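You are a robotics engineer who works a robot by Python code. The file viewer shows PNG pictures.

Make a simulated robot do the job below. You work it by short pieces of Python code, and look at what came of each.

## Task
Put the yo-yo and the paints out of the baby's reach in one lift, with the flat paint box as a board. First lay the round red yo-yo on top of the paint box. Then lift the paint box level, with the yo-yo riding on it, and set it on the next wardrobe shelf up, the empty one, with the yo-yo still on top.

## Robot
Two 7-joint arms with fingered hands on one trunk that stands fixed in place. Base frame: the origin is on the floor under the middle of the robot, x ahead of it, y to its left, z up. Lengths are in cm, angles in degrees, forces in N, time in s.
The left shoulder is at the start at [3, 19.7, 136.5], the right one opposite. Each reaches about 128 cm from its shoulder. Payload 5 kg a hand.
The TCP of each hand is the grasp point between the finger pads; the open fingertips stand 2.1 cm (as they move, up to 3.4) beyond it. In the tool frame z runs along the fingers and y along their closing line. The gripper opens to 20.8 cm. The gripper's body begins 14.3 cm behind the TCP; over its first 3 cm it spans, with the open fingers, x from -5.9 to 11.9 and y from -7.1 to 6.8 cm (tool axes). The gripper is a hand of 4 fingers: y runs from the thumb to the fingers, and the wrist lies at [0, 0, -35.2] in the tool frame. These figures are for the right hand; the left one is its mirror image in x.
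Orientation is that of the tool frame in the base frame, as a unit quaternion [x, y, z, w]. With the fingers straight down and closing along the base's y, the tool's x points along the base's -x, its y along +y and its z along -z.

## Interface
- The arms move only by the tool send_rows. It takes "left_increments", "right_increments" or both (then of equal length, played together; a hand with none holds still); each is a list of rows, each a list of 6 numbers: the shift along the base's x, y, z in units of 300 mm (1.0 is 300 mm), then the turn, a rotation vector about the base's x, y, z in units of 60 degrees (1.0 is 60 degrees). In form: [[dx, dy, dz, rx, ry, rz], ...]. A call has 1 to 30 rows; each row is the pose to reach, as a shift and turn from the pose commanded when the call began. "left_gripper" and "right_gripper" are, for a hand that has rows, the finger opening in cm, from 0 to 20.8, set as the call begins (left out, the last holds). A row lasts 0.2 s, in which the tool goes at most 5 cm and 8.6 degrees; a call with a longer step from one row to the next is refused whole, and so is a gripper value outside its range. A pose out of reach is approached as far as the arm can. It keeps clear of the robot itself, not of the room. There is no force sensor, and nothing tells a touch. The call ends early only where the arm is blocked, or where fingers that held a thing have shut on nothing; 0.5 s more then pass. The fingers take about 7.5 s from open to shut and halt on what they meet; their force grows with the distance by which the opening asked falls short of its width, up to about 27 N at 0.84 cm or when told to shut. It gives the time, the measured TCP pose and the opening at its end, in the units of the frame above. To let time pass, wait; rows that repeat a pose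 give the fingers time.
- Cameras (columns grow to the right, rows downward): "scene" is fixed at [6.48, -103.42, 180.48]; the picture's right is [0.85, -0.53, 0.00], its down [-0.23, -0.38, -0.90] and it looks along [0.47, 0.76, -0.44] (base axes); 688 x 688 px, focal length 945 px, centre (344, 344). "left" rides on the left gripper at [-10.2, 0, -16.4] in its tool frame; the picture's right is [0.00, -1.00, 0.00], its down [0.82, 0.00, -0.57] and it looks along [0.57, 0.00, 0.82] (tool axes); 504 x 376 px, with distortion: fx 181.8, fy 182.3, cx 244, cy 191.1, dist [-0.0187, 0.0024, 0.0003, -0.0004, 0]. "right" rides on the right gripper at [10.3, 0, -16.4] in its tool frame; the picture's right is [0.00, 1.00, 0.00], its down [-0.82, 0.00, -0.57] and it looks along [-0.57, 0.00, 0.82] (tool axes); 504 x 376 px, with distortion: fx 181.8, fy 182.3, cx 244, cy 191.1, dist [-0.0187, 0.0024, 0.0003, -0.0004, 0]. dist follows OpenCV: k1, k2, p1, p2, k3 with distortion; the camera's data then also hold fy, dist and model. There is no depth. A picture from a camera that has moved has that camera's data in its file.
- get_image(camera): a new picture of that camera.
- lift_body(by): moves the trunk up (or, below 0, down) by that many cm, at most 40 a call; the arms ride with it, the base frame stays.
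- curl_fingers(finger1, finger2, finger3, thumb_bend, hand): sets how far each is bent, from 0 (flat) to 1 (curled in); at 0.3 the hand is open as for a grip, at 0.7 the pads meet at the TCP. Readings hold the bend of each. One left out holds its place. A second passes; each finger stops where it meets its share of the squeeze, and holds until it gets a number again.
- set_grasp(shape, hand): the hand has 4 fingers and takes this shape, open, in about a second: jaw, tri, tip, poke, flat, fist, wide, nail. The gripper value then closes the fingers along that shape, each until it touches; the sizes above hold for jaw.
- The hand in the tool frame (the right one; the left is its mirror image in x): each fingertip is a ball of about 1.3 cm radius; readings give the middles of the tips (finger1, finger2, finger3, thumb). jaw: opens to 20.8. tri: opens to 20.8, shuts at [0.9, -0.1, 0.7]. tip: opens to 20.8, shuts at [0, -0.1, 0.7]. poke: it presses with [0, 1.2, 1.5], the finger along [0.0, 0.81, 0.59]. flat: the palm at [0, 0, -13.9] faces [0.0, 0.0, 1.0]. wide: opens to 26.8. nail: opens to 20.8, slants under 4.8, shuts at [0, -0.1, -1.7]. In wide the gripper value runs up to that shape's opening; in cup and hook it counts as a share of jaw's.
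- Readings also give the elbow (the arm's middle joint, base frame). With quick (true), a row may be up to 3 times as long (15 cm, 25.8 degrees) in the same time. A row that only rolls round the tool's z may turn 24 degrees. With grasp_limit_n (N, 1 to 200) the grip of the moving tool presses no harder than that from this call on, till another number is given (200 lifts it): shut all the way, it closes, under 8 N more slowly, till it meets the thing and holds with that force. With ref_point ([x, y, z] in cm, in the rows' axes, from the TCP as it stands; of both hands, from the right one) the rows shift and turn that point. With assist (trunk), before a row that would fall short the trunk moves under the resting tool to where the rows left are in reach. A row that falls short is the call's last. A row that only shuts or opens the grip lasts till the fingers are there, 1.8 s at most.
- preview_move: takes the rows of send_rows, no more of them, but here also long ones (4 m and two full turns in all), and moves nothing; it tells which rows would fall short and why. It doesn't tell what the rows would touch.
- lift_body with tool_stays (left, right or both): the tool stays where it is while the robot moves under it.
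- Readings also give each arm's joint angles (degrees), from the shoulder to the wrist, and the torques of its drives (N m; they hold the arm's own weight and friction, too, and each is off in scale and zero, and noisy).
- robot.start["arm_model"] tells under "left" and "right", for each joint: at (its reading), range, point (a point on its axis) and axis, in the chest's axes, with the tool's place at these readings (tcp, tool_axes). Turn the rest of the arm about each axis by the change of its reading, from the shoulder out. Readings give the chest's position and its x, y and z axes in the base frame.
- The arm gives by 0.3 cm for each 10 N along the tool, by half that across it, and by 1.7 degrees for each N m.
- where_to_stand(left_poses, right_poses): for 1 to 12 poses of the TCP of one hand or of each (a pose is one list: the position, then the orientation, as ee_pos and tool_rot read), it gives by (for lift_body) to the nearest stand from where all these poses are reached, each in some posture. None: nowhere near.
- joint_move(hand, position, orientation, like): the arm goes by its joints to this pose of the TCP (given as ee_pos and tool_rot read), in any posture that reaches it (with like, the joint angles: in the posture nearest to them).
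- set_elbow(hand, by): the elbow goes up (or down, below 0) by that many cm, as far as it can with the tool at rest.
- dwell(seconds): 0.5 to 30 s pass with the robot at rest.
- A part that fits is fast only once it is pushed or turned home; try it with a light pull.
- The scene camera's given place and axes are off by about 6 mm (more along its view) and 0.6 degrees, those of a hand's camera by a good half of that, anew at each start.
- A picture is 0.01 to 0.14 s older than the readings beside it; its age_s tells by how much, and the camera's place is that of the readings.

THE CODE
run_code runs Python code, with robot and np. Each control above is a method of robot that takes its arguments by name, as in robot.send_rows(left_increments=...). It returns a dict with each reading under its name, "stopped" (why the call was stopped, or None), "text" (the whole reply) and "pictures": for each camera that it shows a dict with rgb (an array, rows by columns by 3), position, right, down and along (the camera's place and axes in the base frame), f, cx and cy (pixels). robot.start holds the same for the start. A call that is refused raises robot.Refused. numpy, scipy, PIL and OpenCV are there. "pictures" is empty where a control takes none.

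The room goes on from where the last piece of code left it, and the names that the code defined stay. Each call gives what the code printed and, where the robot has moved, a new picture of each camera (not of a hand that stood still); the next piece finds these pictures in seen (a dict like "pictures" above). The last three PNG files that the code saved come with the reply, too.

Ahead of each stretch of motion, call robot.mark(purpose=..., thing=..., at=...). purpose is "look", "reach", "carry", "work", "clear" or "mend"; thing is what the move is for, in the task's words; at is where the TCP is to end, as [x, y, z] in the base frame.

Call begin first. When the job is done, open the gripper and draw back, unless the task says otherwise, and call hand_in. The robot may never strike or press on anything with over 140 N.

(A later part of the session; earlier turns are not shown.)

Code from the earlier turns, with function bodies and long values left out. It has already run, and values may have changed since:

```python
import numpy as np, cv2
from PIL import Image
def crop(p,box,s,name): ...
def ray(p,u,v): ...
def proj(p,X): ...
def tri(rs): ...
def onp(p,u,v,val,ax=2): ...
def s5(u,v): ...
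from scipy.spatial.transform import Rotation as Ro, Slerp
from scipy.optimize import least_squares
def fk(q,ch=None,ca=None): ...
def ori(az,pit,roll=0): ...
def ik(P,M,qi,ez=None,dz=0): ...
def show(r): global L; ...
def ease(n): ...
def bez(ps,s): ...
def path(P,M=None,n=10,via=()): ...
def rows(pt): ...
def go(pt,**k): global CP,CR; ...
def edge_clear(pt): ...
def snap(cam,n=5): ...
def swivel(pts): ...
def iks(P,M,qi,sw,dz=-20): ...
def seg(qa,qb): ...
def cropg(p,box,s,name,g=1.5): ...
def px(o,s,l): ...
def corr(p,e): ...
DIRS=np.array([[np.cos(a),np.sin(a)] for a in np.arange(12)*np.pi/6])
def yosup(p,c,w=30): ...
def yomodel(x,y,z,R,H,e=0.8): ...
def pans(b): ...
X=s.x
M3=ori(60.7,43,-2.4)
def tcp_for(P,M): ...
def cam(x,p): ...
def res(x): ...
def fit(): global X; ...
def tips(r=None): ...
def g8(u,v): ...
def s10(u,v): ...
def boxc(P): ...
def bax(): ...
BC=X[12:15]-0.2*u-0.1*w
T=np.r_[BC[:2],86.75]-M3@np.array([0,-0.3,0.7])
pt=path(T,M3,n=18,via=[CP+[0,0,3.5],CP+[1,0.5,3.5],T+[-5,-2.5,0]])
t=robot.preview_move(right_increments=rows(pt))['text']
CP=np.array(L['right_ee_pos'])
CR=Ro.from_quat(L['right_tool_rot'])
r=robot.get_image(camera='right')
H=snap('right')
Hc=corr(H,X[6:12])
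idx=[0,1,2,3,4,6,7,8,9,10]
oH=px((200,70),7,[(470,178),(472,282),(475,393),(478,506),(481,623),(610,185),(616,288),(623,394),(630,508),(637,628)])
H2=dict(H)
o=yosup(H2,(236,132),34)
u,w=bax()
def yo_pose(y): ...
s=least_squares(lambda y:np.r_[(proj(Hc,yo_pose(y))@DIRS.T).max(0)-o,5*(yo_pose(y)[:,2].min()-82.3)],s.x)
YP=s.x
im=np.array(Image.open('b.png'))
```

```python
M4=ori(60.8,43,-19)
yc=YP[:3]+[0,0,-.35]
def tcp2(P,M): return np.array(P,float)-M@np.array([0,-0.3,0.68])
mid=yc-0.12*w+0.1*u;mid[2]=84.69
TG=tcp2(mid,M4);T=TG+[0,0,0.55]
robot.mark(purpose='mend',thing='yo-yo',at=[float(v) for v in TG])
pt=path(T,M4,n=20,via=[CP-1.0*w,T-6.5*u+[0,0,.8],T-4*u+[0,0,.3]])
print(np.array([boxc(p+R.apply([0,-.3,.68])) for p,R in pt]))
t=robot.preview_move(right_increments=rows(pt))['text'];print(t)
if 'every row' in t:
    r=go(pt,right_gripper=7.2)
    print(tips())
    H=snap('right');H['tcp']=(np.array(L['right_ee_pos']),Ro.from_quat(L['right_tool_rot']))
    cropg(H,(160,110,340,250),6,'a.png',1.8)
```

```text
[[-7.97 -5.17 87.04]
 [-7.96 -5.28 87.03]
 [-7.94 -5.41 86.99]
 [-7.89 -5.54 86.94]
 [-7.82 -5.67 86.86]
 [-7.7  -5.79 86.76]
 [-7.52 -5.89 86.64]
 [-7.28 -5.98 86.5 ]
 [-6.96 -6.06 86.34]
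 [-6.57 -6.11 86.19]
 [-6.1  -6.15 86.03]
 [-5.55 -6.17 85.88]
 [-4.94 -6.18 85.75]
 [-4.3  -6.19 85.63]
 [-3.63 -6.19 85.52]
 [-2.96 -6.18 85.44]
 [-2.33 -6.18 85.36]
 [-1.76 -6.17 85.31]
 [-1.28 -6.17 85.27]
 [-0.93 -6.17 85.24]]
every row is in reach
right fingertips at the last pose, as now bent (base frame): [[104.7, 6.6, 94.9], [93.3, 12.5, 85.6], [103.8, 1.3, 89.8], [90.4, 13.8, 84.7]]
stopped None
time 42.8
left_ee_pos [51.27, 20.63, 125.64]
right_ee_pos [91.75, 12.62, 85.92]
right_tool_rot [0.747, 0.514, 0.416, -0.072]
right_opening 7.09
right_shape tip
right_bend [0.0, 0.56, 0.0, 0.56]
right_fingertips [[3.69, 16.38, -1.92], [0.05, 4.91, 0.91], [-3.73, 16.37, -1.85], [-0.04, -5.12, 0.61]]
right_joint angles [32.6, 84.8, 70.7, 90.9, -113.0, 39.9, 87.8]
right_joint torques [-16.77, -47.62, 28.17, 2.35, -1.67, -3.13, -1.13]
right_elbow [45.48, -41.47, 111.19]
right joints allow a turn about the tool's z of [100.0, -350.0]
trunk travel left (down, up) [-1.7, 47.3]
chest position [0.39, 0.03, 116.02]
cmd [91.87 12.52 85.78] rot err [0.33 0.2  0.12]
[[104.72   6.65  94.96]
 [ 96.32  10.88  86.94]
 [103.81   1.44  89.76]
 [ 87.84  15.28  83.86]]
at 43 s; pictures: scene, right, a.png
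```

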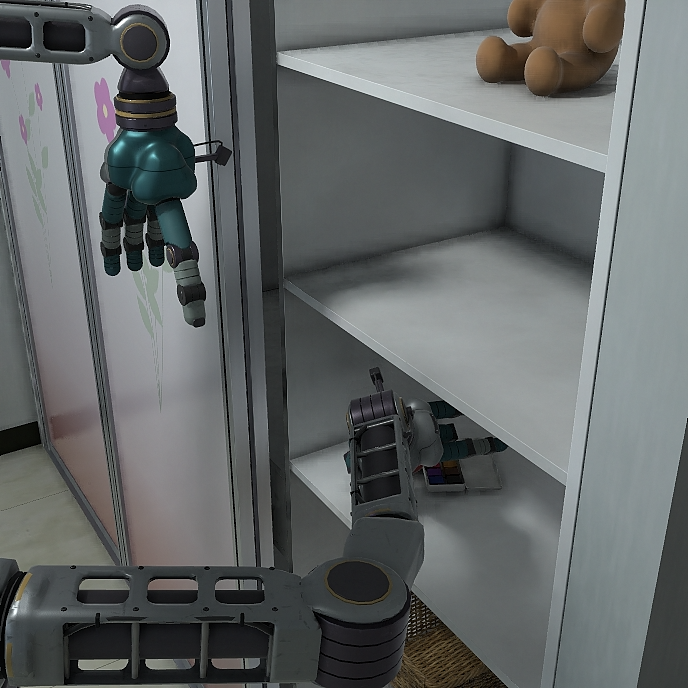

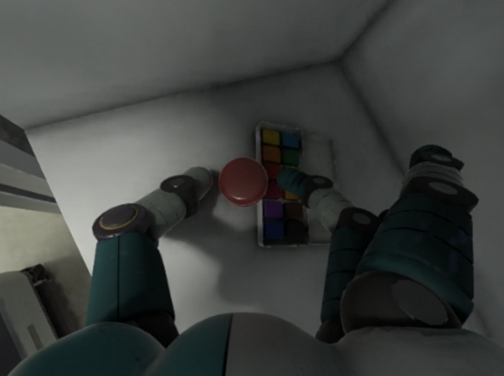

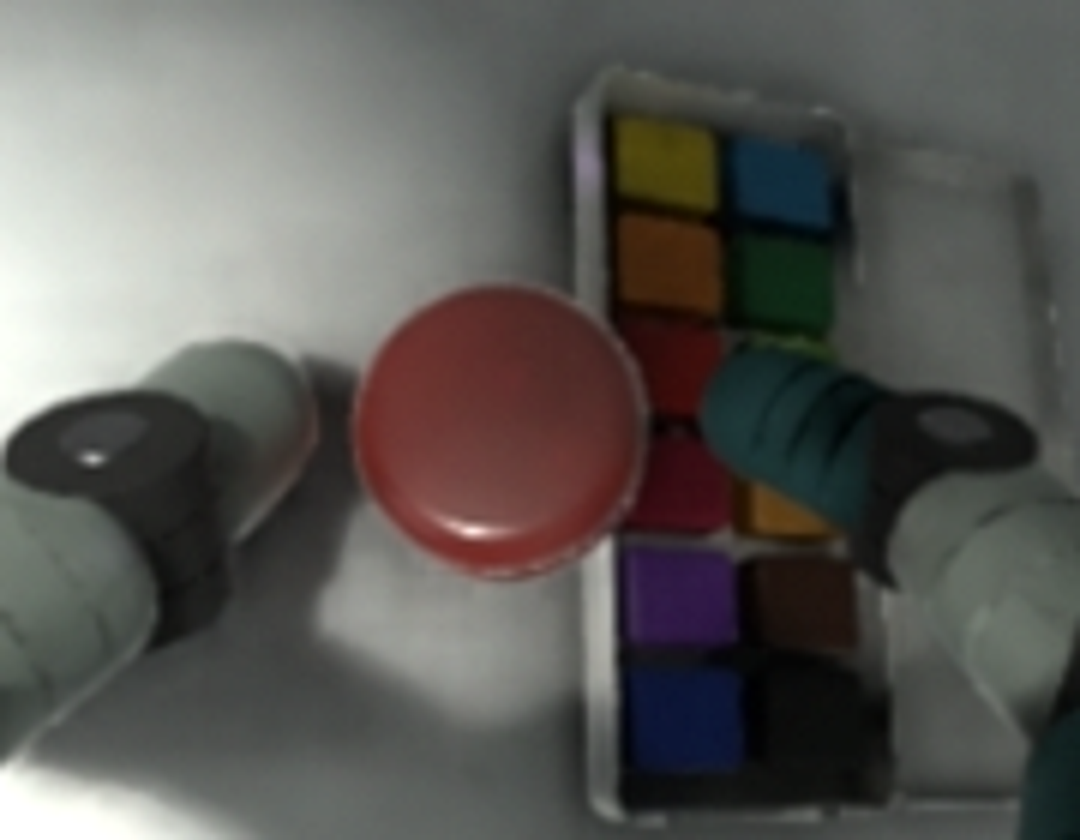

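```python
Hc2=corr(H,X[6:12])
# outline points read off the enlarged picture
op=px((160,110),6,[(355,430),(372,362),(425,303),(500,284),(575,303),(627,360),(645,428),(625,503),(572,560),(500,578),(428,556),(374,500)])
o2=(op@DIRS.T).max(0)
H2=dict(H);im=H['rgb'].copy();im[:,267:]=60;H2['rgb']=im
print(yosup(H2,(243,181),34)-o2)
s=least_squares(lambda y:np.r_[(proj(Hc2,yo_pose(y))@DIRS.T).max(0)-o2,((proj(Hc,yo_pose(y))@DIRS.T).max(0)-o)[1:]],YP);print('yo',s.x,s.fun,boxc(s.x[:3]))
tp,tR=H['tcp'];print('in tool',tR.inv().apply(s.x[:3]-tp))
s1=least_squares(lambda y:(proj(Hc2,yo_pose(np.r_[y,s.x[3:]]))@DIRS.T).max(0)-o2,YP[:3]);print(s1.x,tR.inv().apply(s1.x-tp))
print([boxc(t) for t in tips()[[1,3]]])
print((proj(Hc2,tips()[[1,3]])+.5-[160,110])*6)
idx=[0,1,4,5,6,7,10]
oH2=px((160,110),6,[(664,163),(668,263),(680,597),(686,718),(780,183),(785,280),(803,604)])
s2=least_squares(lambda b:(proj(Hc2,pans(np.r_[b,X[16:18]]))[idx]-oH2).ravel(),X[12:16]);print('box',s2.x,np.abs(s2.fun).max())
```

```text
[-0.56  4.19  1.14  0.23  0.32  0.41  0.73  0.44 -0.35 10.27 17.19 13.58]
yo [ 92.01  12.85  84.77 -16.62  13.33] [ 0.06  0.14 -0.47 -0.4  -0.01  0.06 -0.13 -0.09 -0.47 -0.14 -0.35  0.06
 -0.02  0.12  0.09  0.14 -0.06  0.25  0.21  0.07  0.14  0.09  0.08] [-1.08 -6.07 84.77]
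in tool [-0.6  -0.26  1.  ]
[91.96 12.84 84.88] [-0.54 -0.26  0.9 ]
[array([-0.71, -1.34, 86.94]), array([ -0.98, -10.89,  83.86])]
[[776.37 405.33]
 [237.17 417.72]]
box [97.74 10.75 83.26 60.96] 0.32137387789936156
at 43 s; pictures: none, as the robot has not moved
```

```python
r=go(path(CP+[0,0,-0.62]-0.08*u,None,n=4),right_gripper=5.7)
r=go([(CP,CR)],right_gripper=3.8,grasp_limit_n=4)
print(tips())
def look(name='a.png',g=1.8):
    H=snap('right');H['tcp']=(np.array(L['right_ee_pos']),Ro.from_quat(L['right_tool_rot']));H['tips']=tips()
    cropg(H,(160,100,360,270),5.5,name,g);return H
G2=look()
```

```text
stopped None
time 44.1
left_ee_pos [51.26, 20.62, 125.66]
right_ee_pos [91.83, 12.61, 85.57]
right_tool_rot [0.746, 0.512, 0.418, -0.073]
right_opening 5.61
right_shape tip
right_bend [0.0, 0.59, 0.0, 0.6]
right_fingertips [[3.68, 16.23, -1.91], [0.01, 4.21, 0.92], [-3.73, 16.37, -1.85], [-0.04, -4.28, 0.49]]
right_joint angles [32.8, 85.2, 70.6, 90.9, -113.5, 39.4, 88.2]
right_joint torques [-15.21, -46.23, 24.56, 2.54, -1.53, -1.91, -1.2]
right_elbow [45.61, -41.64, 111.0]
right joints allow a turn about the tool's z of [100.0, -350.0]
trunk travel left (down, up) [-1.7, 47.3]
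chest position [0.37, 0.03, 116.03]
cmd [91.83 12.45 85.16] rot err [0.64 0.06 0.04]
stopped None
time 45.2
left_ee_pos [51.26, 20.66, 125.65]
right_ee_pos [91.54, 12.89, 85.52]
right_tool_rot [0.747, 0.513, 0.417, -0.073]
right_opening 4.8
right_shape tip
right_bend [0.09, 0.61, 0.08, 0.61]
right_fingertips [[3.64, 15.09, -0.89], [0.0, 3.69, 0.84], [-3.69, 15.0, -0.69], [0.03, -3.91, 0.5]]
right_joint angles [32.6, 85.1, 70.5, 90.7, -113.0, 39.4, 87.7]
right_joint torques [-13.42, -47.6, 26.4, 0.4, -2.12, -1.85, -1.23]
right_elbow [45.51, -41.42, 110.93]
right joints allow a turn about the tool's z of [100.0, -350.0]
trunk travel left (down, up) [-1.7, 47.3]
chest position [0.37, 0.05, 116.02]
cmd [91.83 12.45 85.16] rot err [0.53 0.18 0.07]
[[103.99   7.99  93.44]
 [ 95.05  11.63  86.16]
 [103.1    2.97  88.17]
 [ 88.58  14.99  83.97]]
at 45 s; pictures: scene, right, a.png
```

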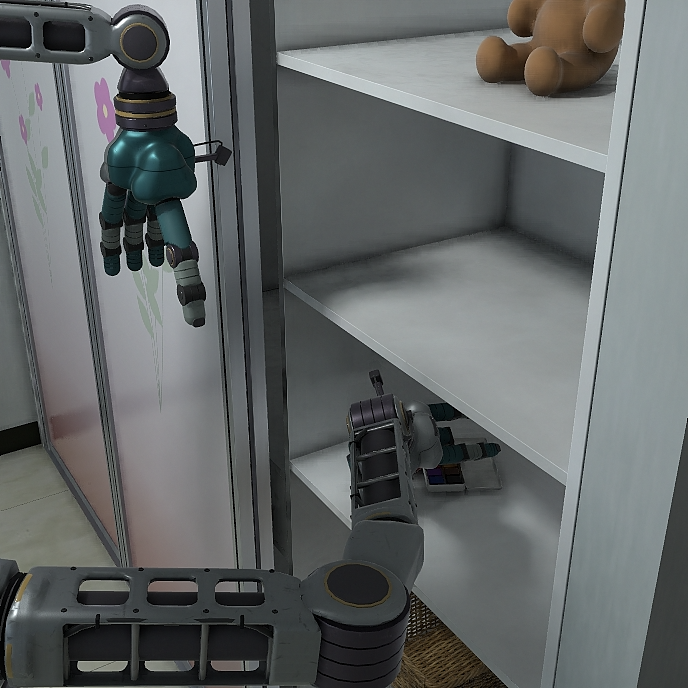

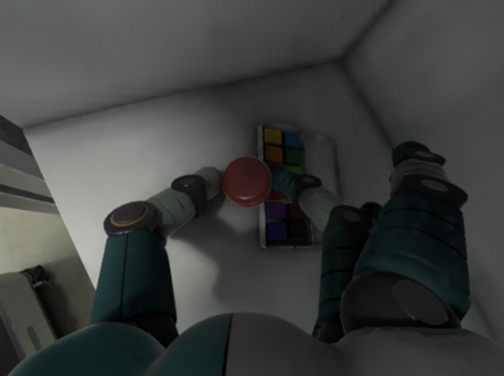

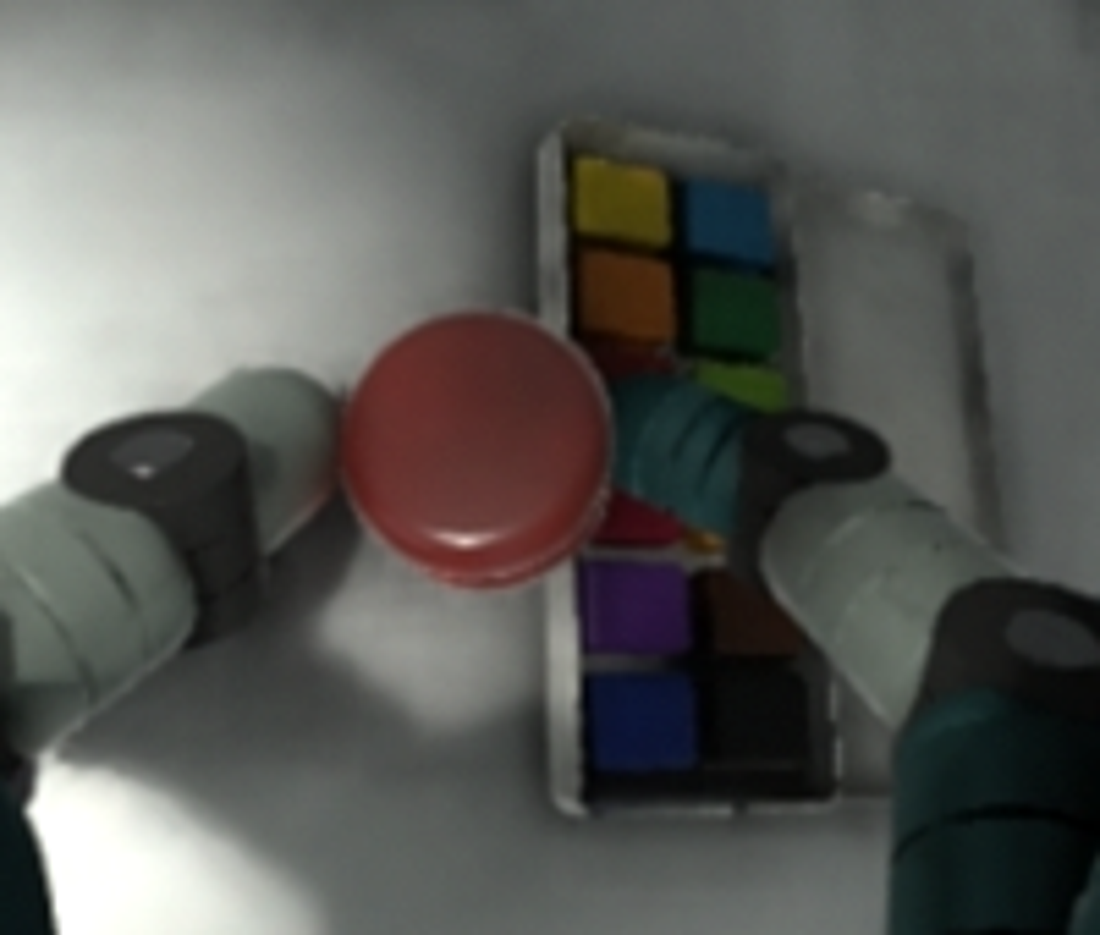

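```python
X[12:16]=[97.72,10.81,83.35,60.85]
u,w=bax();BC=X[12:15]-0.2*u-0.1*w
M3=ori(60.85,43,-2.4)
T=np.r_[BC[:2],86.4]-M3@np.array([0,-0.1,0.68])
robot.mark(purpose='carry',thing='yo-yo',at=[float(T[0]),float(T[1]),85.6])
pt=path(T,M3,n=14,via=[CP+[0,0,2.6],CP+[0,0,2.8]+1.0*w,T+[0,0,.5]])
t=robot.preview_move(right_increments=rows(pt))['text'];print(t)
if 'every row' in t:
    r=go(pt);print(tips());H=look()
```

```text
every row is in reach
right fingertips at the last pose, as now bent (base frame): [[111.2, 4.6, 90.9], [100.8, 8.9, 86.5], [109.0, 0.2, 85.3], [94.1, 12.4, 86.4]]
stopped None
time 48.4
left_ee_pos [51.29, 20.64, 125.64]
right_ee_pos [97.34, 10.22, 86.94]
right_tool_rot [0.787, 0.471, 0.355, -0.182]
right_opening 4.76
right_shape tip
right_bend [0.17, 0.61, 0.17, 0.61]
right_fingertips [[3.68, 13.78, -0.06], [0.1, 3.66, 0.93], [-3.69, 13.9, -0.12], [0.03, -3.91, 0.5]]
right_joint angles [28.1, 88.7, 78.2, 68.8, -83.2, 48.0, 63.2]
right_joint torques [-19.23, -57.24, 28.87, 5.49, 0.28, -4.16, -1.02]
right_elbow [47.37, -37.47, 110.02]
right joints allow a turn about the tool's z of [110.0, -230.0]
trunk travel left (down, up) [-1.7, 47.3]
chest position [0.47, 0.09, 116.23]
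cmd [97.36 10.21 86.87] rot err [-0.21 -0.28 -0.25]
[[110.43   5.68  90.33]
 [100.92   9.06  86.55]
 [108.27   1.07  84.99]
 [ 94.14  12.47  86.43]]
at 48 s; pictures: scene, right, a.png
```

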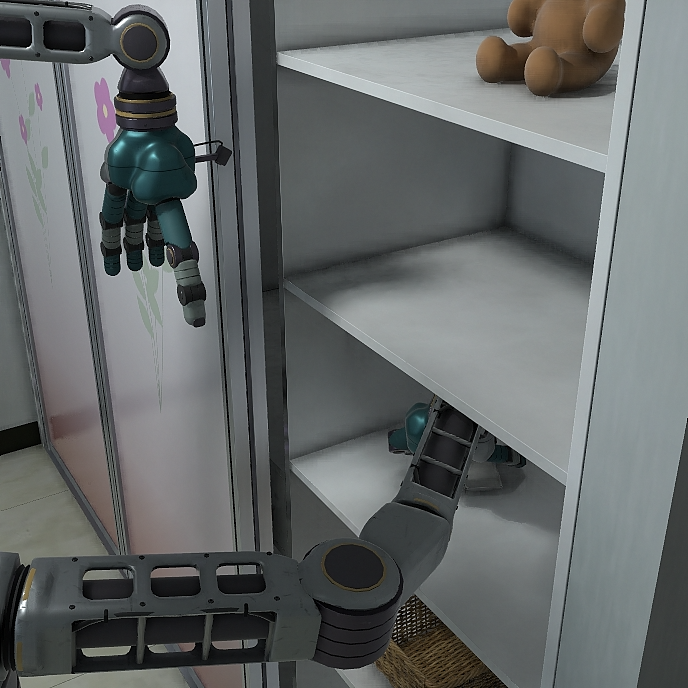

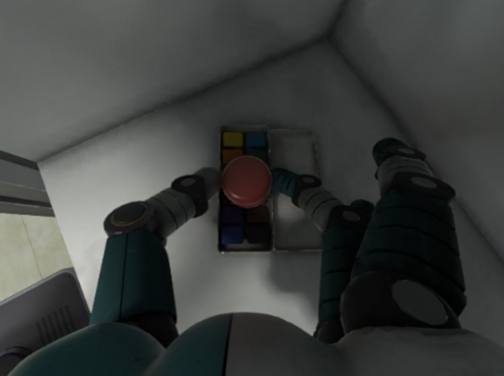

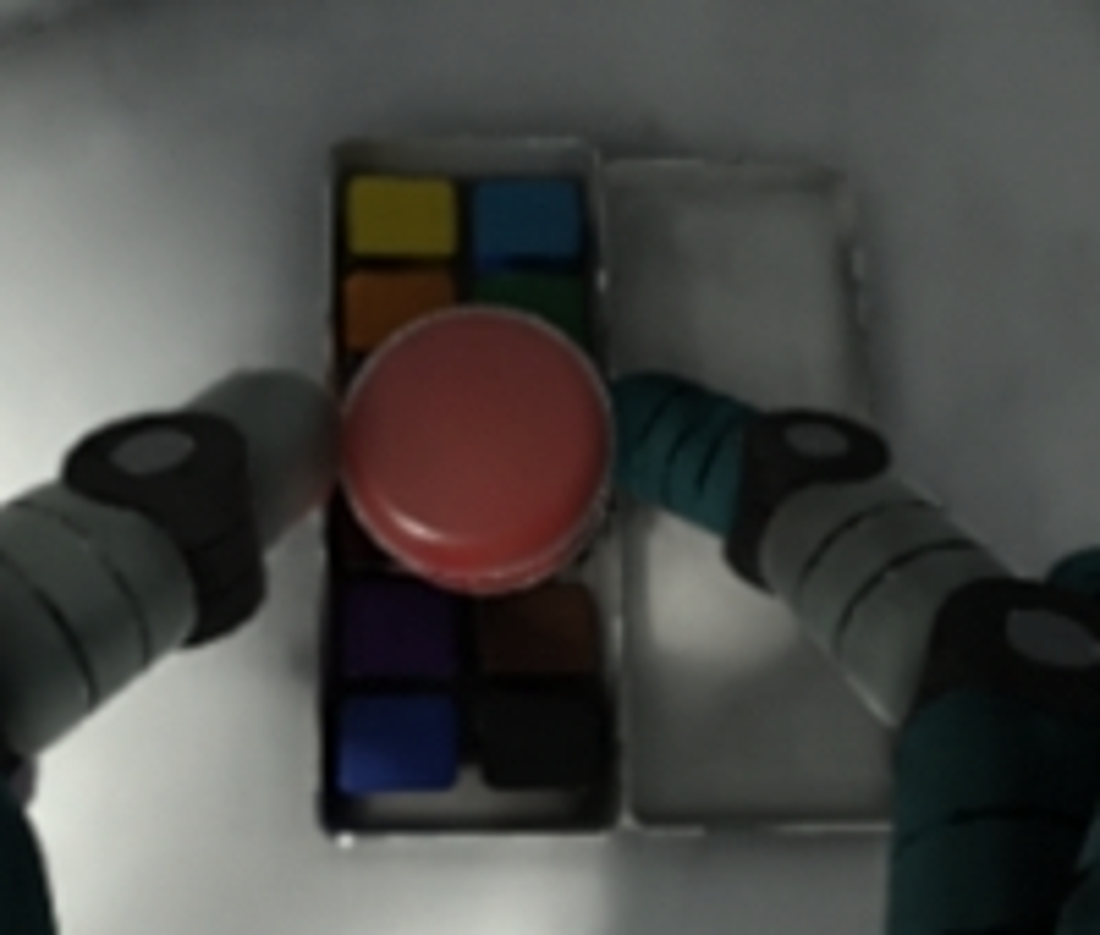

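```python
def c55(l):return px((160,100),5.5,l)
Hc3=corr(H,X[6:12])
idx=[0,4,5,6,10,11]
s2=least_squares(lambda b:(proj(Hc3,pans(np.r_[b,X[16:18]]))[idx]-c55([(402,215),(399,630),(398,743),(526,219),(537,629),(540,741)])).ravel(),X[12:16]);print('box',s2.x,np.abs(s2.fun).max())
X[12:16]=s2.x;u,w=bax()
for n,p in dict(FL=(331,140),FR=(597,140),NL=(318,835),NR=(622,832),lidN=(800,828),lidF=(720,160),lidR=(862,270),lidL=(636,700)).items():
    print(n,boxc(onp(Hc3,*c55(p),82.9 if 'lid' in n else 83.85)))
o3=(c55([(340,445),(357,378),(408,325),(478,305),(548,325),(597,378),(613,445),(598,515),(550,575),(480,595),(410,572),(358,512)])@DIRS.T).max(0)
s=least_squares(lambda y:(proj(Hc3,yo_pose(y))@DIRS.T).max(0)-o3,[97.5,10.6,86.2,-3,5]);print('yo',s.x,s.fun,boxc(s.x[:3]));YP=s.x
print([boxc(t) for t in tips()])
```

```text
box [97.89 10.93 83.42 61.08] 0.31510199076888057
FL [ 8.04 -3.26 83.85]
FR [ 8.18  3.29 83.85]
NL [-8.11 -3.22 83.85]
NR [-8.14  3.22 83.85]
lidN [-8.23  7.45 82.9 ]
lidF [ 8.28  6.67 82.9 ]
lidR [ 5.27 10.14 82.9 ]
lidL [-5.37  3.85 82.9 ]
yo [97.69 10.42 86.55 -7.33 -6.16] [ 0.06  0.35 -0.3  -0.31  0.11 -0.16  0.34  0.33 -0.17 -0.48 -0.11  0.34] [-0.54  0.07 86.55]
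[array([ 1.47, 13.52, 90.33]), array([-0.17,  3.55, 86.55]), array([-3.61, 13.85, 84.99]), array([-0.47, -4.02, 86.43])]
at 48 s; pictures: none, as the robot has not moved
```

```python
T=CP+0.5*u-0.07*w+[0,0,-1.1]
r=go(path(T,None,n=6,via=[CP+0.5*u+[0,0,-.2]]));print(tips());H=look('b.png')
robot.mark(purpose='clear',thing='yo-yo',at=[float(v) for v in CP])
r=go([(CP,CR)],right_gripper=8.0);print(tips());H=look()
```

```text
stopped None
time 50.5
left_ee_pos [51.29, 20.65, 125.64]
right_ee_pos [97.46, 10.79, 85.77]
right_tool_rot [0.787, 0.471, 0.354, -0.181]
right_opening 4.34
right_shape tip
right_bend [0.17, 0.62, 0.17, 0.61]
right_fingertips [[3.68, 13.78, -0.06], [0.01, 3.45, 0.74], [-3.69, 13.9, -0.12], [-0.1, -3.65, 0.59]]
right_joint angles [27.9, 90.1, 78.8, 68.2, -84.6, 48.1, 63.2]
right_joint torques [-19.48, -56.69, 28.22, 5.92, 0.45, -3.95, -0.94]
right_elbow [47.43, -37.17, 109.08]
right joints allow a turn about the tool's z of [110.0, -230.0]
trunk travel left (down, up) [-1.7, 47.3]
chest position [0.4, -0.04, 116.04]
cmd [97.54 10.68 85.77] rot err [-0.36 -0.24 -0.27]
[[110.55   6.25  89.16]
 [100.75   9.56  85.44]
 [108.38   1.63  83.84]
 [ 94.48  12.88  85.12]]
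stopped None
time 52.3
left_ee_pos [51.29, 20.65, 125.64]
right_ee_pos [97.39, 10.71, 85.82]
right_tool_rot [0.787, 0.471, 0.353, -0.184]
right_opening 7.91
right_shape tip
right_bend [0.0, 0.55, 0.0, 0.55]
right_fingertips [[3.79, 16.28, -2.03], [0.08, 5.39, 0.93], [-3.69, 16.4, -1.9], [-0.01, -5.52, 0.6]]
right_joint angles [27.9, 90.2, 78.9, 67.8, -83.9, 48.4, 62.3]
right_joint torques [-20.02, -57.05, 28.03, 6.06, 0.44, -3.89, -1.03]
right_elbow [47.43, -37.17, 109.08]
right joints allow a turn about the tool's z of [110.0, -230.0]
trunk travel left (down, up) [-1.7, 47.3]
chest position [0.4, -0.04, 116.04]
cmd [97.54 10.68 85.77] rot err [-0.14  0.01 -0.12]
[[111.97   3.81  90.67]
 [102.47   8.71  85.47]
 [109.82  -0.74  85.13]
 [ 92.81  13.77  85.17]]
at 52 s; pictures: scene, right, b.png, a.png
```

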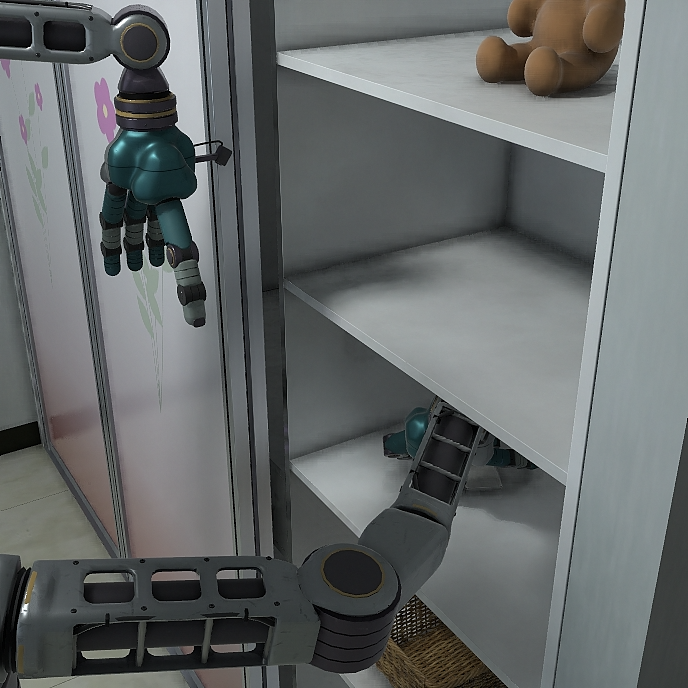

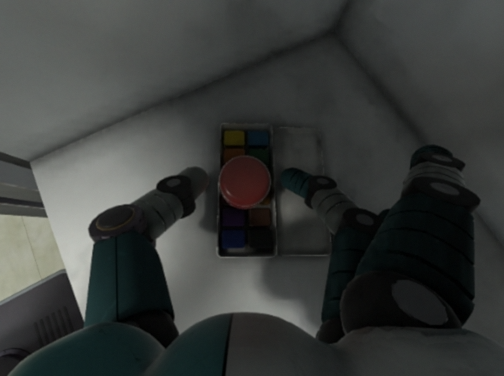

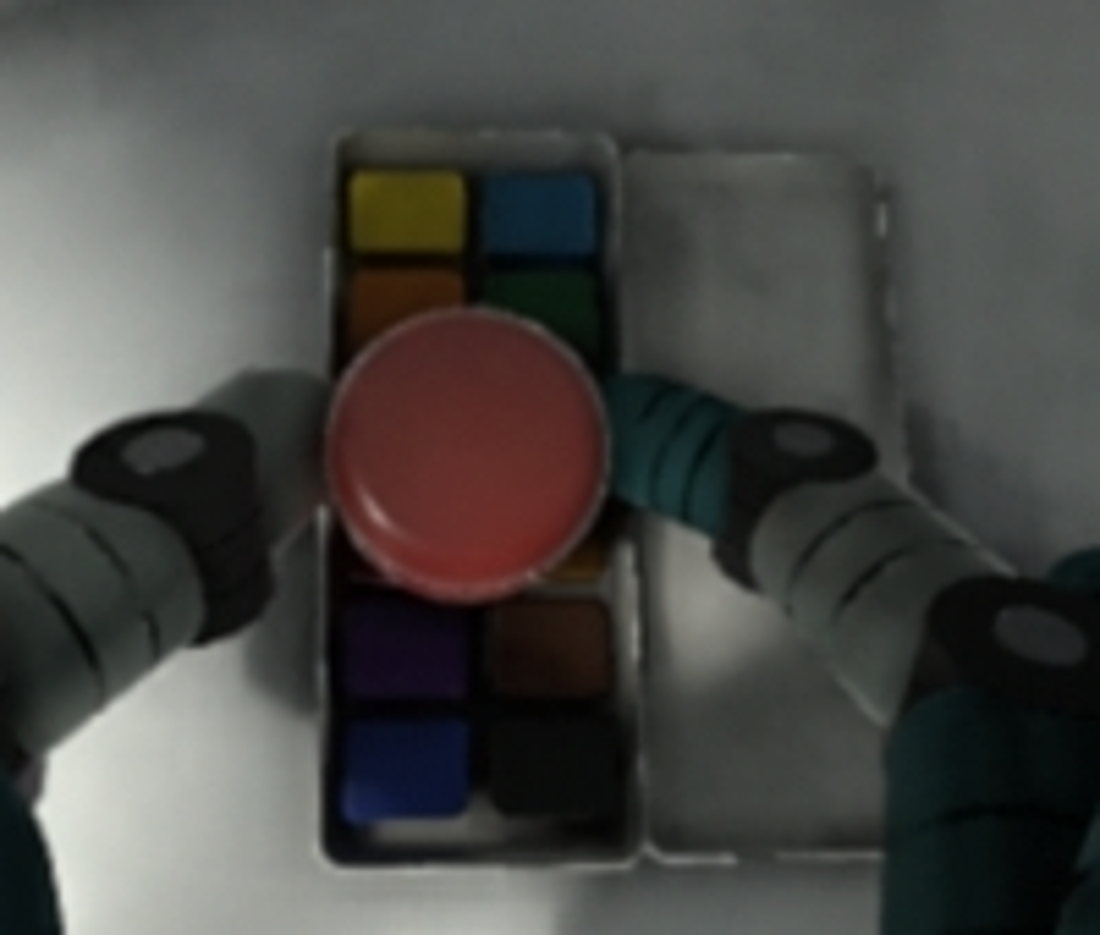

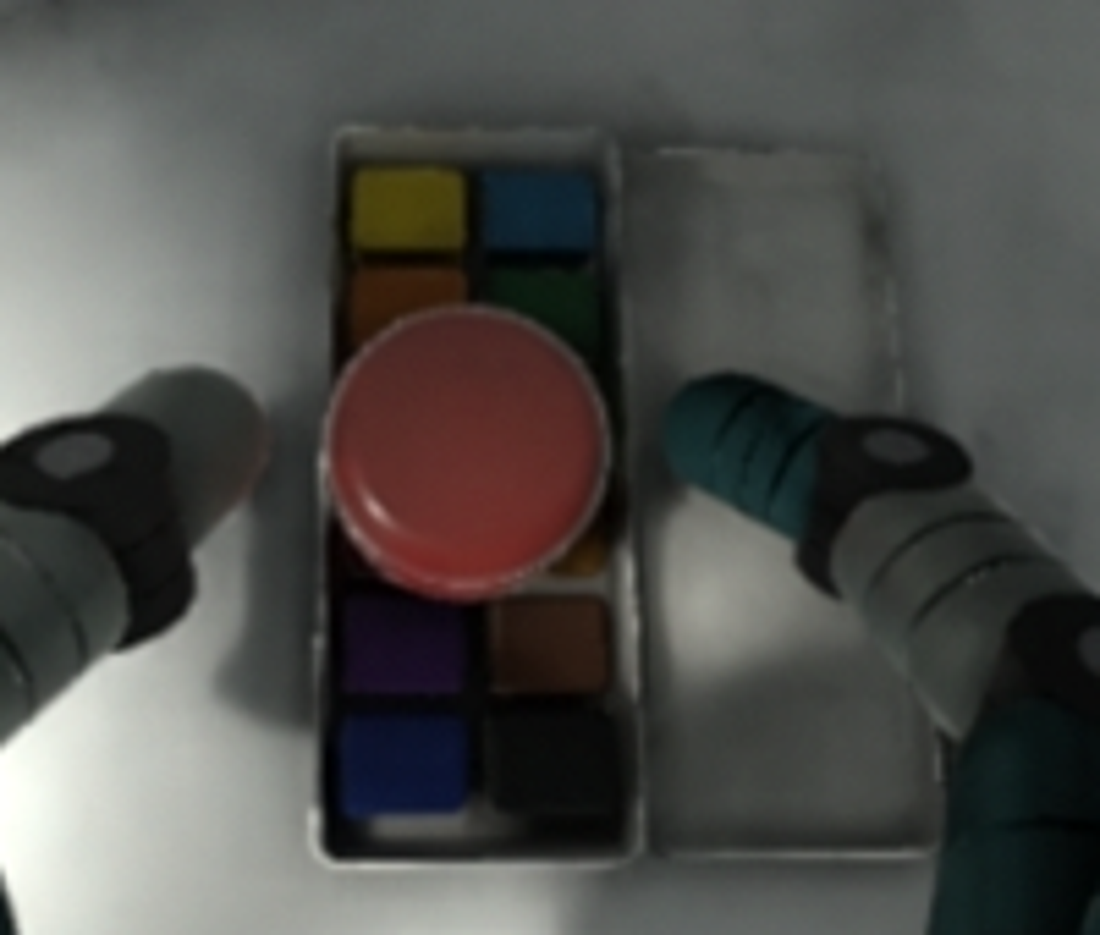

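```python
H0=H;Hc4=corr(H,X[6:12])
s2=least_squares(lambda b:(proj(Hc4,pans(np.r_[b,X[16:18]]))[idx]-c55([(408,209),(405,644),(404,764),(538,212),(550,643),(554,762)])).ravel(),X[12:16]);print('box',s2.x,np.abs(s2.fun).max())
X[12:16]=s2.x;u,w=bax()
o4=(c55([(326,445),(345,375),(396,323),(467,304),(538,323),(590,375),(609,446),(592,520),(540,579),(466,602),(394,579),(343,520)])@DIRS.T).max(0)
s=least_squares(lambda y:(proj(Hc4,yo_pose(y))@DIRS.T).max(0)-o4,[97.5,10.6,85.4,1,1]);print('yo',s.x,s.fun,boxc(s.x[:3]))
s=least_squares(lambda y:(proj(Hc4,yo_pose(np.r_[y,0,0]))@DIRS.T).max(0)-o4,[97.5,10.6,85.4]);print('yo',s.x,s.fun,boxc(s.x[:3]))
print([boxc(t) for t in tips()])
cropg(H,(205,145,285,220),13,'a.png',2.2)
```

```text
box [97.82 10.82 83.28 61.25] 0.400586221750757
yo [97.33 10.62 86.05 -1.4  -1.77] [ 0.43 -0.23 -0.05 -0.3   0.05 -0.02  0.27  0.24 -0.2  -0.37 -0.14  0.29] [-0.41 -0.33 86.05]
yo [97.32 10.62 86.08] [ 0.52  0.02 -0.32 -0.42  0.07  0.17  0.28  0.18 -0.2  -0.38 -0.2   0.23] [-0.42 -0.34 86.08]
[array([ 0.66, 15.77, 90.67]), array([ 0.38,  5.09, 85.47]), array([-4.36, 16.08, 85.13]), array([ 0.17, -5.82, 85.17])]
at 52 s; pictures: a.png
```

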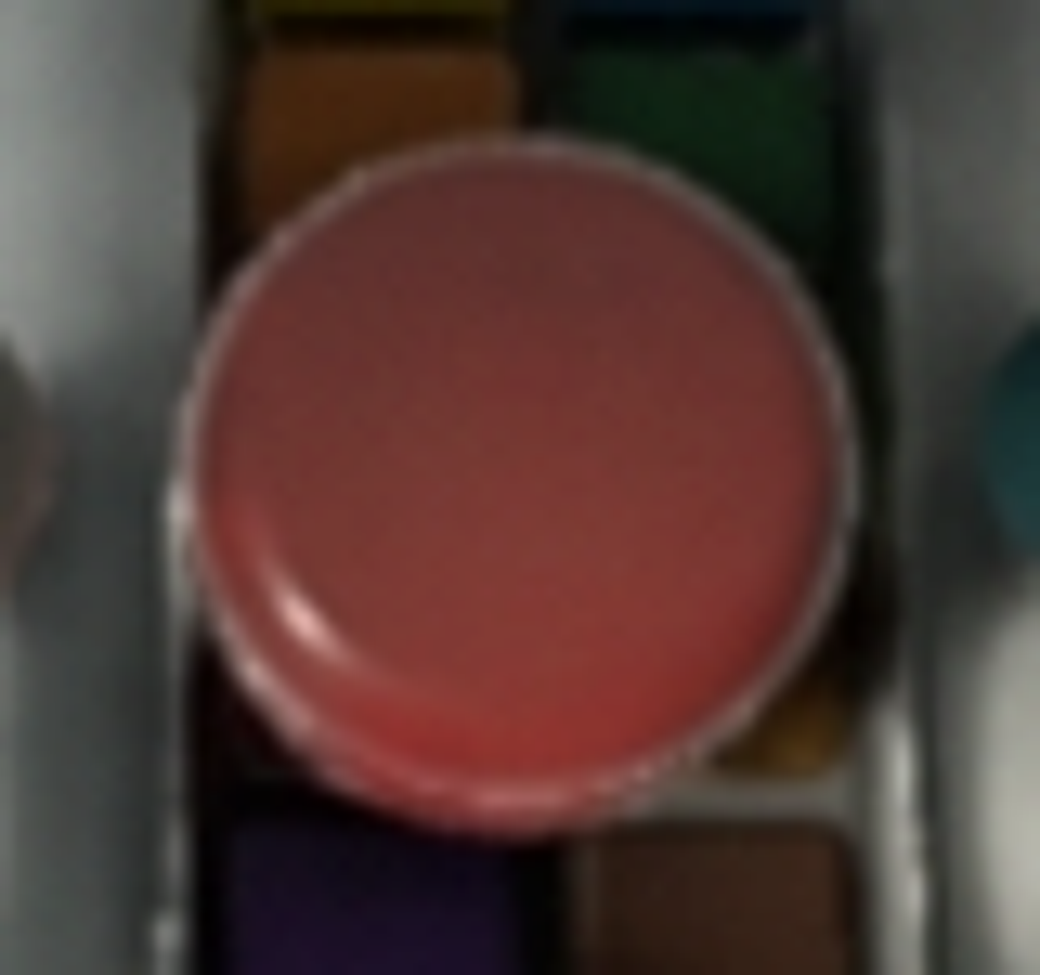

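```python
T=CP-0.4*u+0.24*w+[0,0,-1.25]
robot.mark(purpose='reach',thing='paint box',at=[float(v) for v in T])
r=go(path(T,None,n=6));print([boxc(t) for t in tips()]);H=look()
```

```text
stopped None
time 53.9
left_ee_pos [51.28, 20.64, 125.64]
right_ee_pos [97.53, 10.19, 84.58]
right_tool_rot [0.787, 0.472, 0.353, -0.183]
right_opening 7.91
right_shape tip
right_bend [0.0, 0.55, 0.0, 0.55]
right_fingertips [[3.79, 16.28, -2.03], [0.08, 5.39, 0.93], [-3.69, 16.4, -2.05], [-0.01, -5.52, 0.6]]
right_joint angles [28.3, 90.7, 78.5, 67.5, -83.7, 47.8, 61.3]
right_joint torques [-19.04, -56.27, 28.39, 5.75, 0.42, -3.59, -1.02]
right_elbow [46.9, -37.24, 108.41]
right joints allow a turn about the tool's z of [110.0, -230.0]
trunk travel left (down, up) [-1.7, 47.3]
chest position [0.4, -0.04, 116.04]
cmd [97.56 10.22 84.52] rot err [-0.27 -0.07 -0.07]
[array([ 0.29, 16.13, 89.46]), array([-0.01,  5.46, 84.25]), array([-4.85, 16.46, 84.04]), array([-0.22, -5.44, 83.91])]
at 54 s; pictures: scene, right, a.png
```

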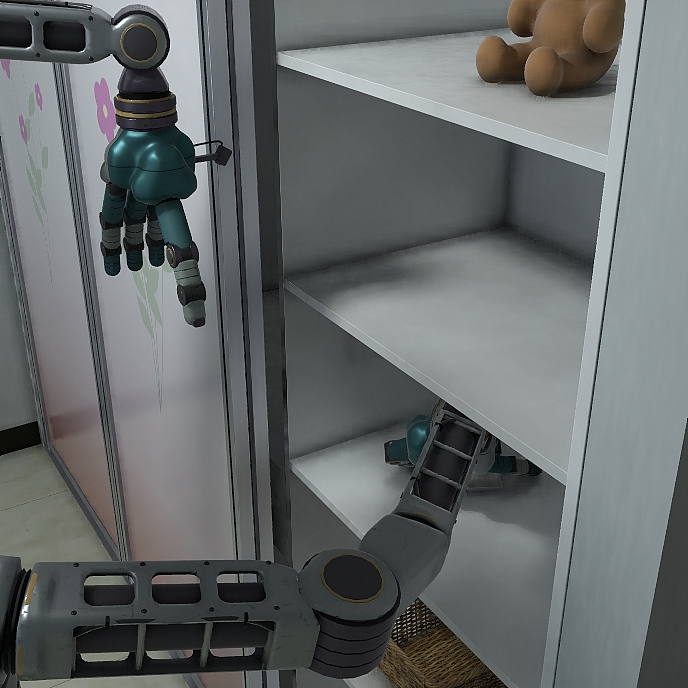

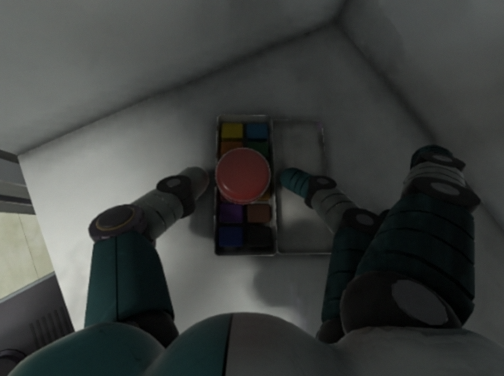

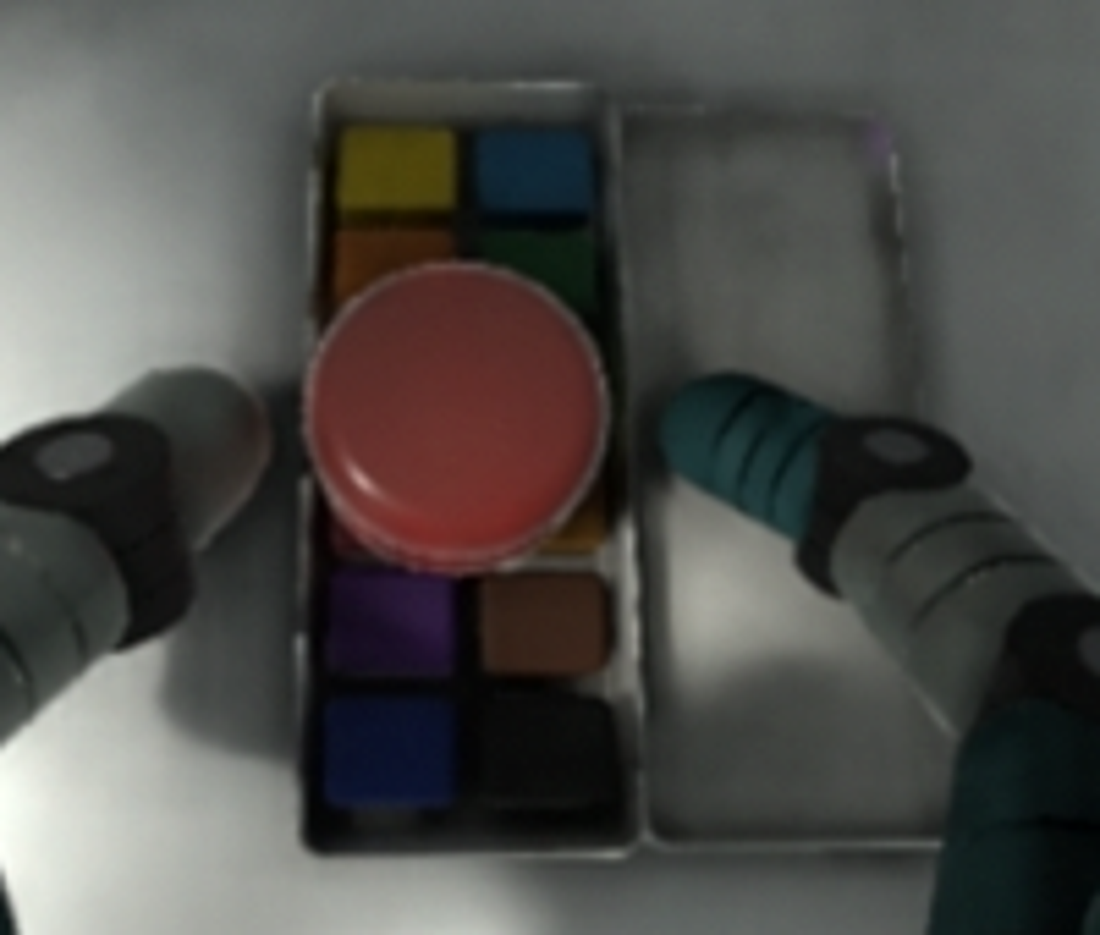

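```python
M5=ori(60.85,43,-1.5)
T=CP+[0,0,-0.35]
r=go(path(T,M5,n=4),right_gripper=7.2);print([boxc(t) for t in tips()]);H=look()
```

```text
stopped None
time 55.2
left_ee_pos [51.28, 20.64, 125.64]
right_ee_pos [97.53, 10.07, 84.42]
right_tool_rot [0.787, 0.47, 0.35, -0.192]
right_opening 7.11
right_shape tip
right_bend [0.03, 0.56, 0.0, 0.56]
right_fingertips [[3.8, 15.82, -1.39], [0.05, 4.77, 0.84], [-3.7, 16.17, -1.76], [-0.04, -5.15, 0.6]]
right_joint angles [28.2, 91.0, 78.8, 66.6, -82.7, 48.2, 60.6]
right_joint torques [-18.65, -53.88, 25.31, 5.77, 0.36, -2.66, -1.06]
right_elbow [47.22, -36.83, 108.31]
right joints allow a turn about the tool's z of [110.0, -230.0]
trunk travel left (down, up) [-1.7, 47.3]
chest position [0.38, -0.04, 116.04]
cmd [97.56 10.22 84.17] rot err [ 0.02 -0.05  0.17]
[array([ 0.71, 15.83, 88.57]), array([-0.17,  4.89, 84.01]), array([-4.67, 16.29, 83.35]), array([-0.37, -5.03, 83.84])]
at 55 s; pictures: scene, right, a.png
```

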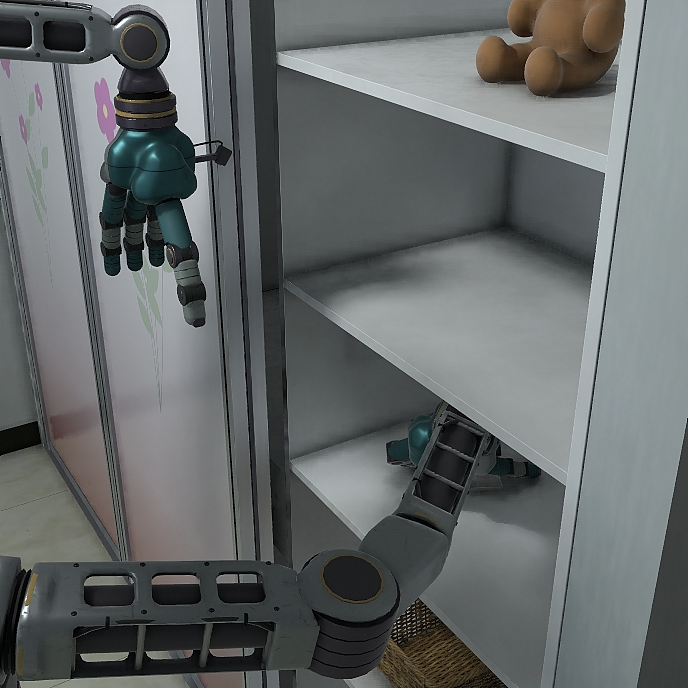

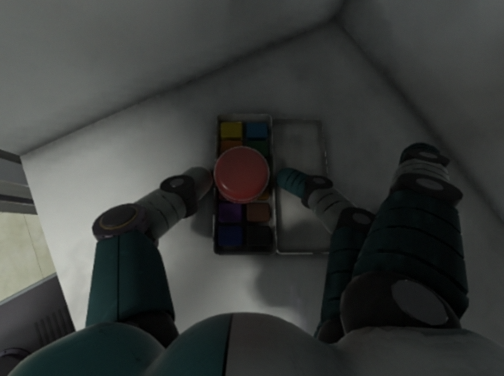

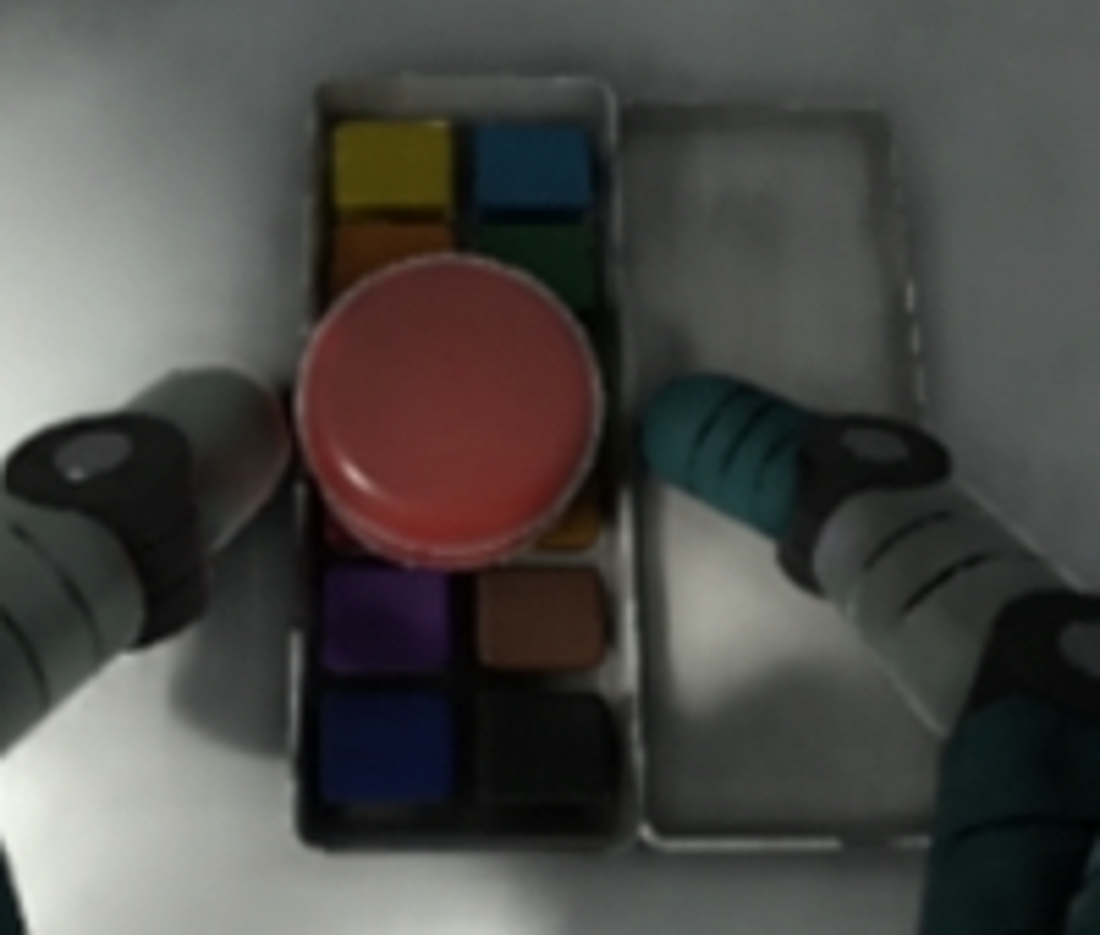

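```python
r=go(path(CP+[0,0,0.2]+0.1*u,None,n=2),grasp_limit_n=8);print([boxc(t) for t in tips()])
r=robot.curl_fingers(finger1=0,finger2=0.75,finger3=0,thumb_bend=0.75,hand='right');show(r);print([boxc(t) for t in tips()])
H=look()
```

```text
stopped None
time 55.8
left_ee_pos [51.29, 20.64, 125.64]
right_ee_pos [97.51, 10.14, 84.49]
right_tool_rot [0.789, 0.468, 0.35, -0.19]
right_opening 7.21
right_shape tip
right_bend [0.0, 0.56, 0.01, 0.56]
right_fingertips [[3.67, 16.27, -1.93], [0.04, 4.89, 0.84], [-3.68, 16.09, -1.67], [-0.04, -5.15, 0.6]]
right_joint angles [28.0, 91.0, 78.7, 66.4, -82.6, 48.3, 60.7]
right_joint torques [-19.33, -55.51, 25.78, 6.32, 0.33, -3.16, -0.99]
right_elbow [47.03, -36.7, 108.25]
right joints allow a turn about the tool's z of [110.0, -230.0]
trunk travel left (down, up) [-1.7, 47.3]
chest position [0.38, -0.04, 116.04]
cmd [97.61 10.3  84.37] rot err [-0.12 -0.04 -0.19]
[array([ 0.18, 16.22, 88.94]), array([-0.16,  4.96, 84.08]), array([-4.65, 16.14, 83.39]), array([-0.28, -5.08, 83.91])]
stopped None
time 57.1
left_ee_pos [51.27, 20.64, 125.65]
right_ee_pos [97.5, 10.36, 84.61]
right_tool_rot [0.788, 0.47, 0.349, -0.19]
right_opening 19.99
right_shape fingers
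right_bend [0.01, 0.57, 0.04, 0.58]
right_fingertips [[3.71, 15.99, -1.68], [-0.02, 4.69, 0.82], [-3.67, 15.6, -1.19], [0.06, -4.98, 0.68]]
right_joint angles [27.9, 90.9, 78.7, 66.5, -82.7, 48.3, 60.8]
right_joint torques [-18.24, -54.28, 24.15, 5.35, 0.13, -3.04, -1.01]
right_elbow [47.11, -36.81, 108.57]
trunk travel left (down, up) [-1.7, 47.3]
chest position [0.36, -0.04, 116.04]
[array([ 0.66, 15.82, 88.92]), array([-0.  ,  4.65, 84.17]), array([-4.03, 15.57, 83.2 ]), array([ 0.01, -5.02, 84.05])]
at 57 s; pictures: scene, right, a.png
```

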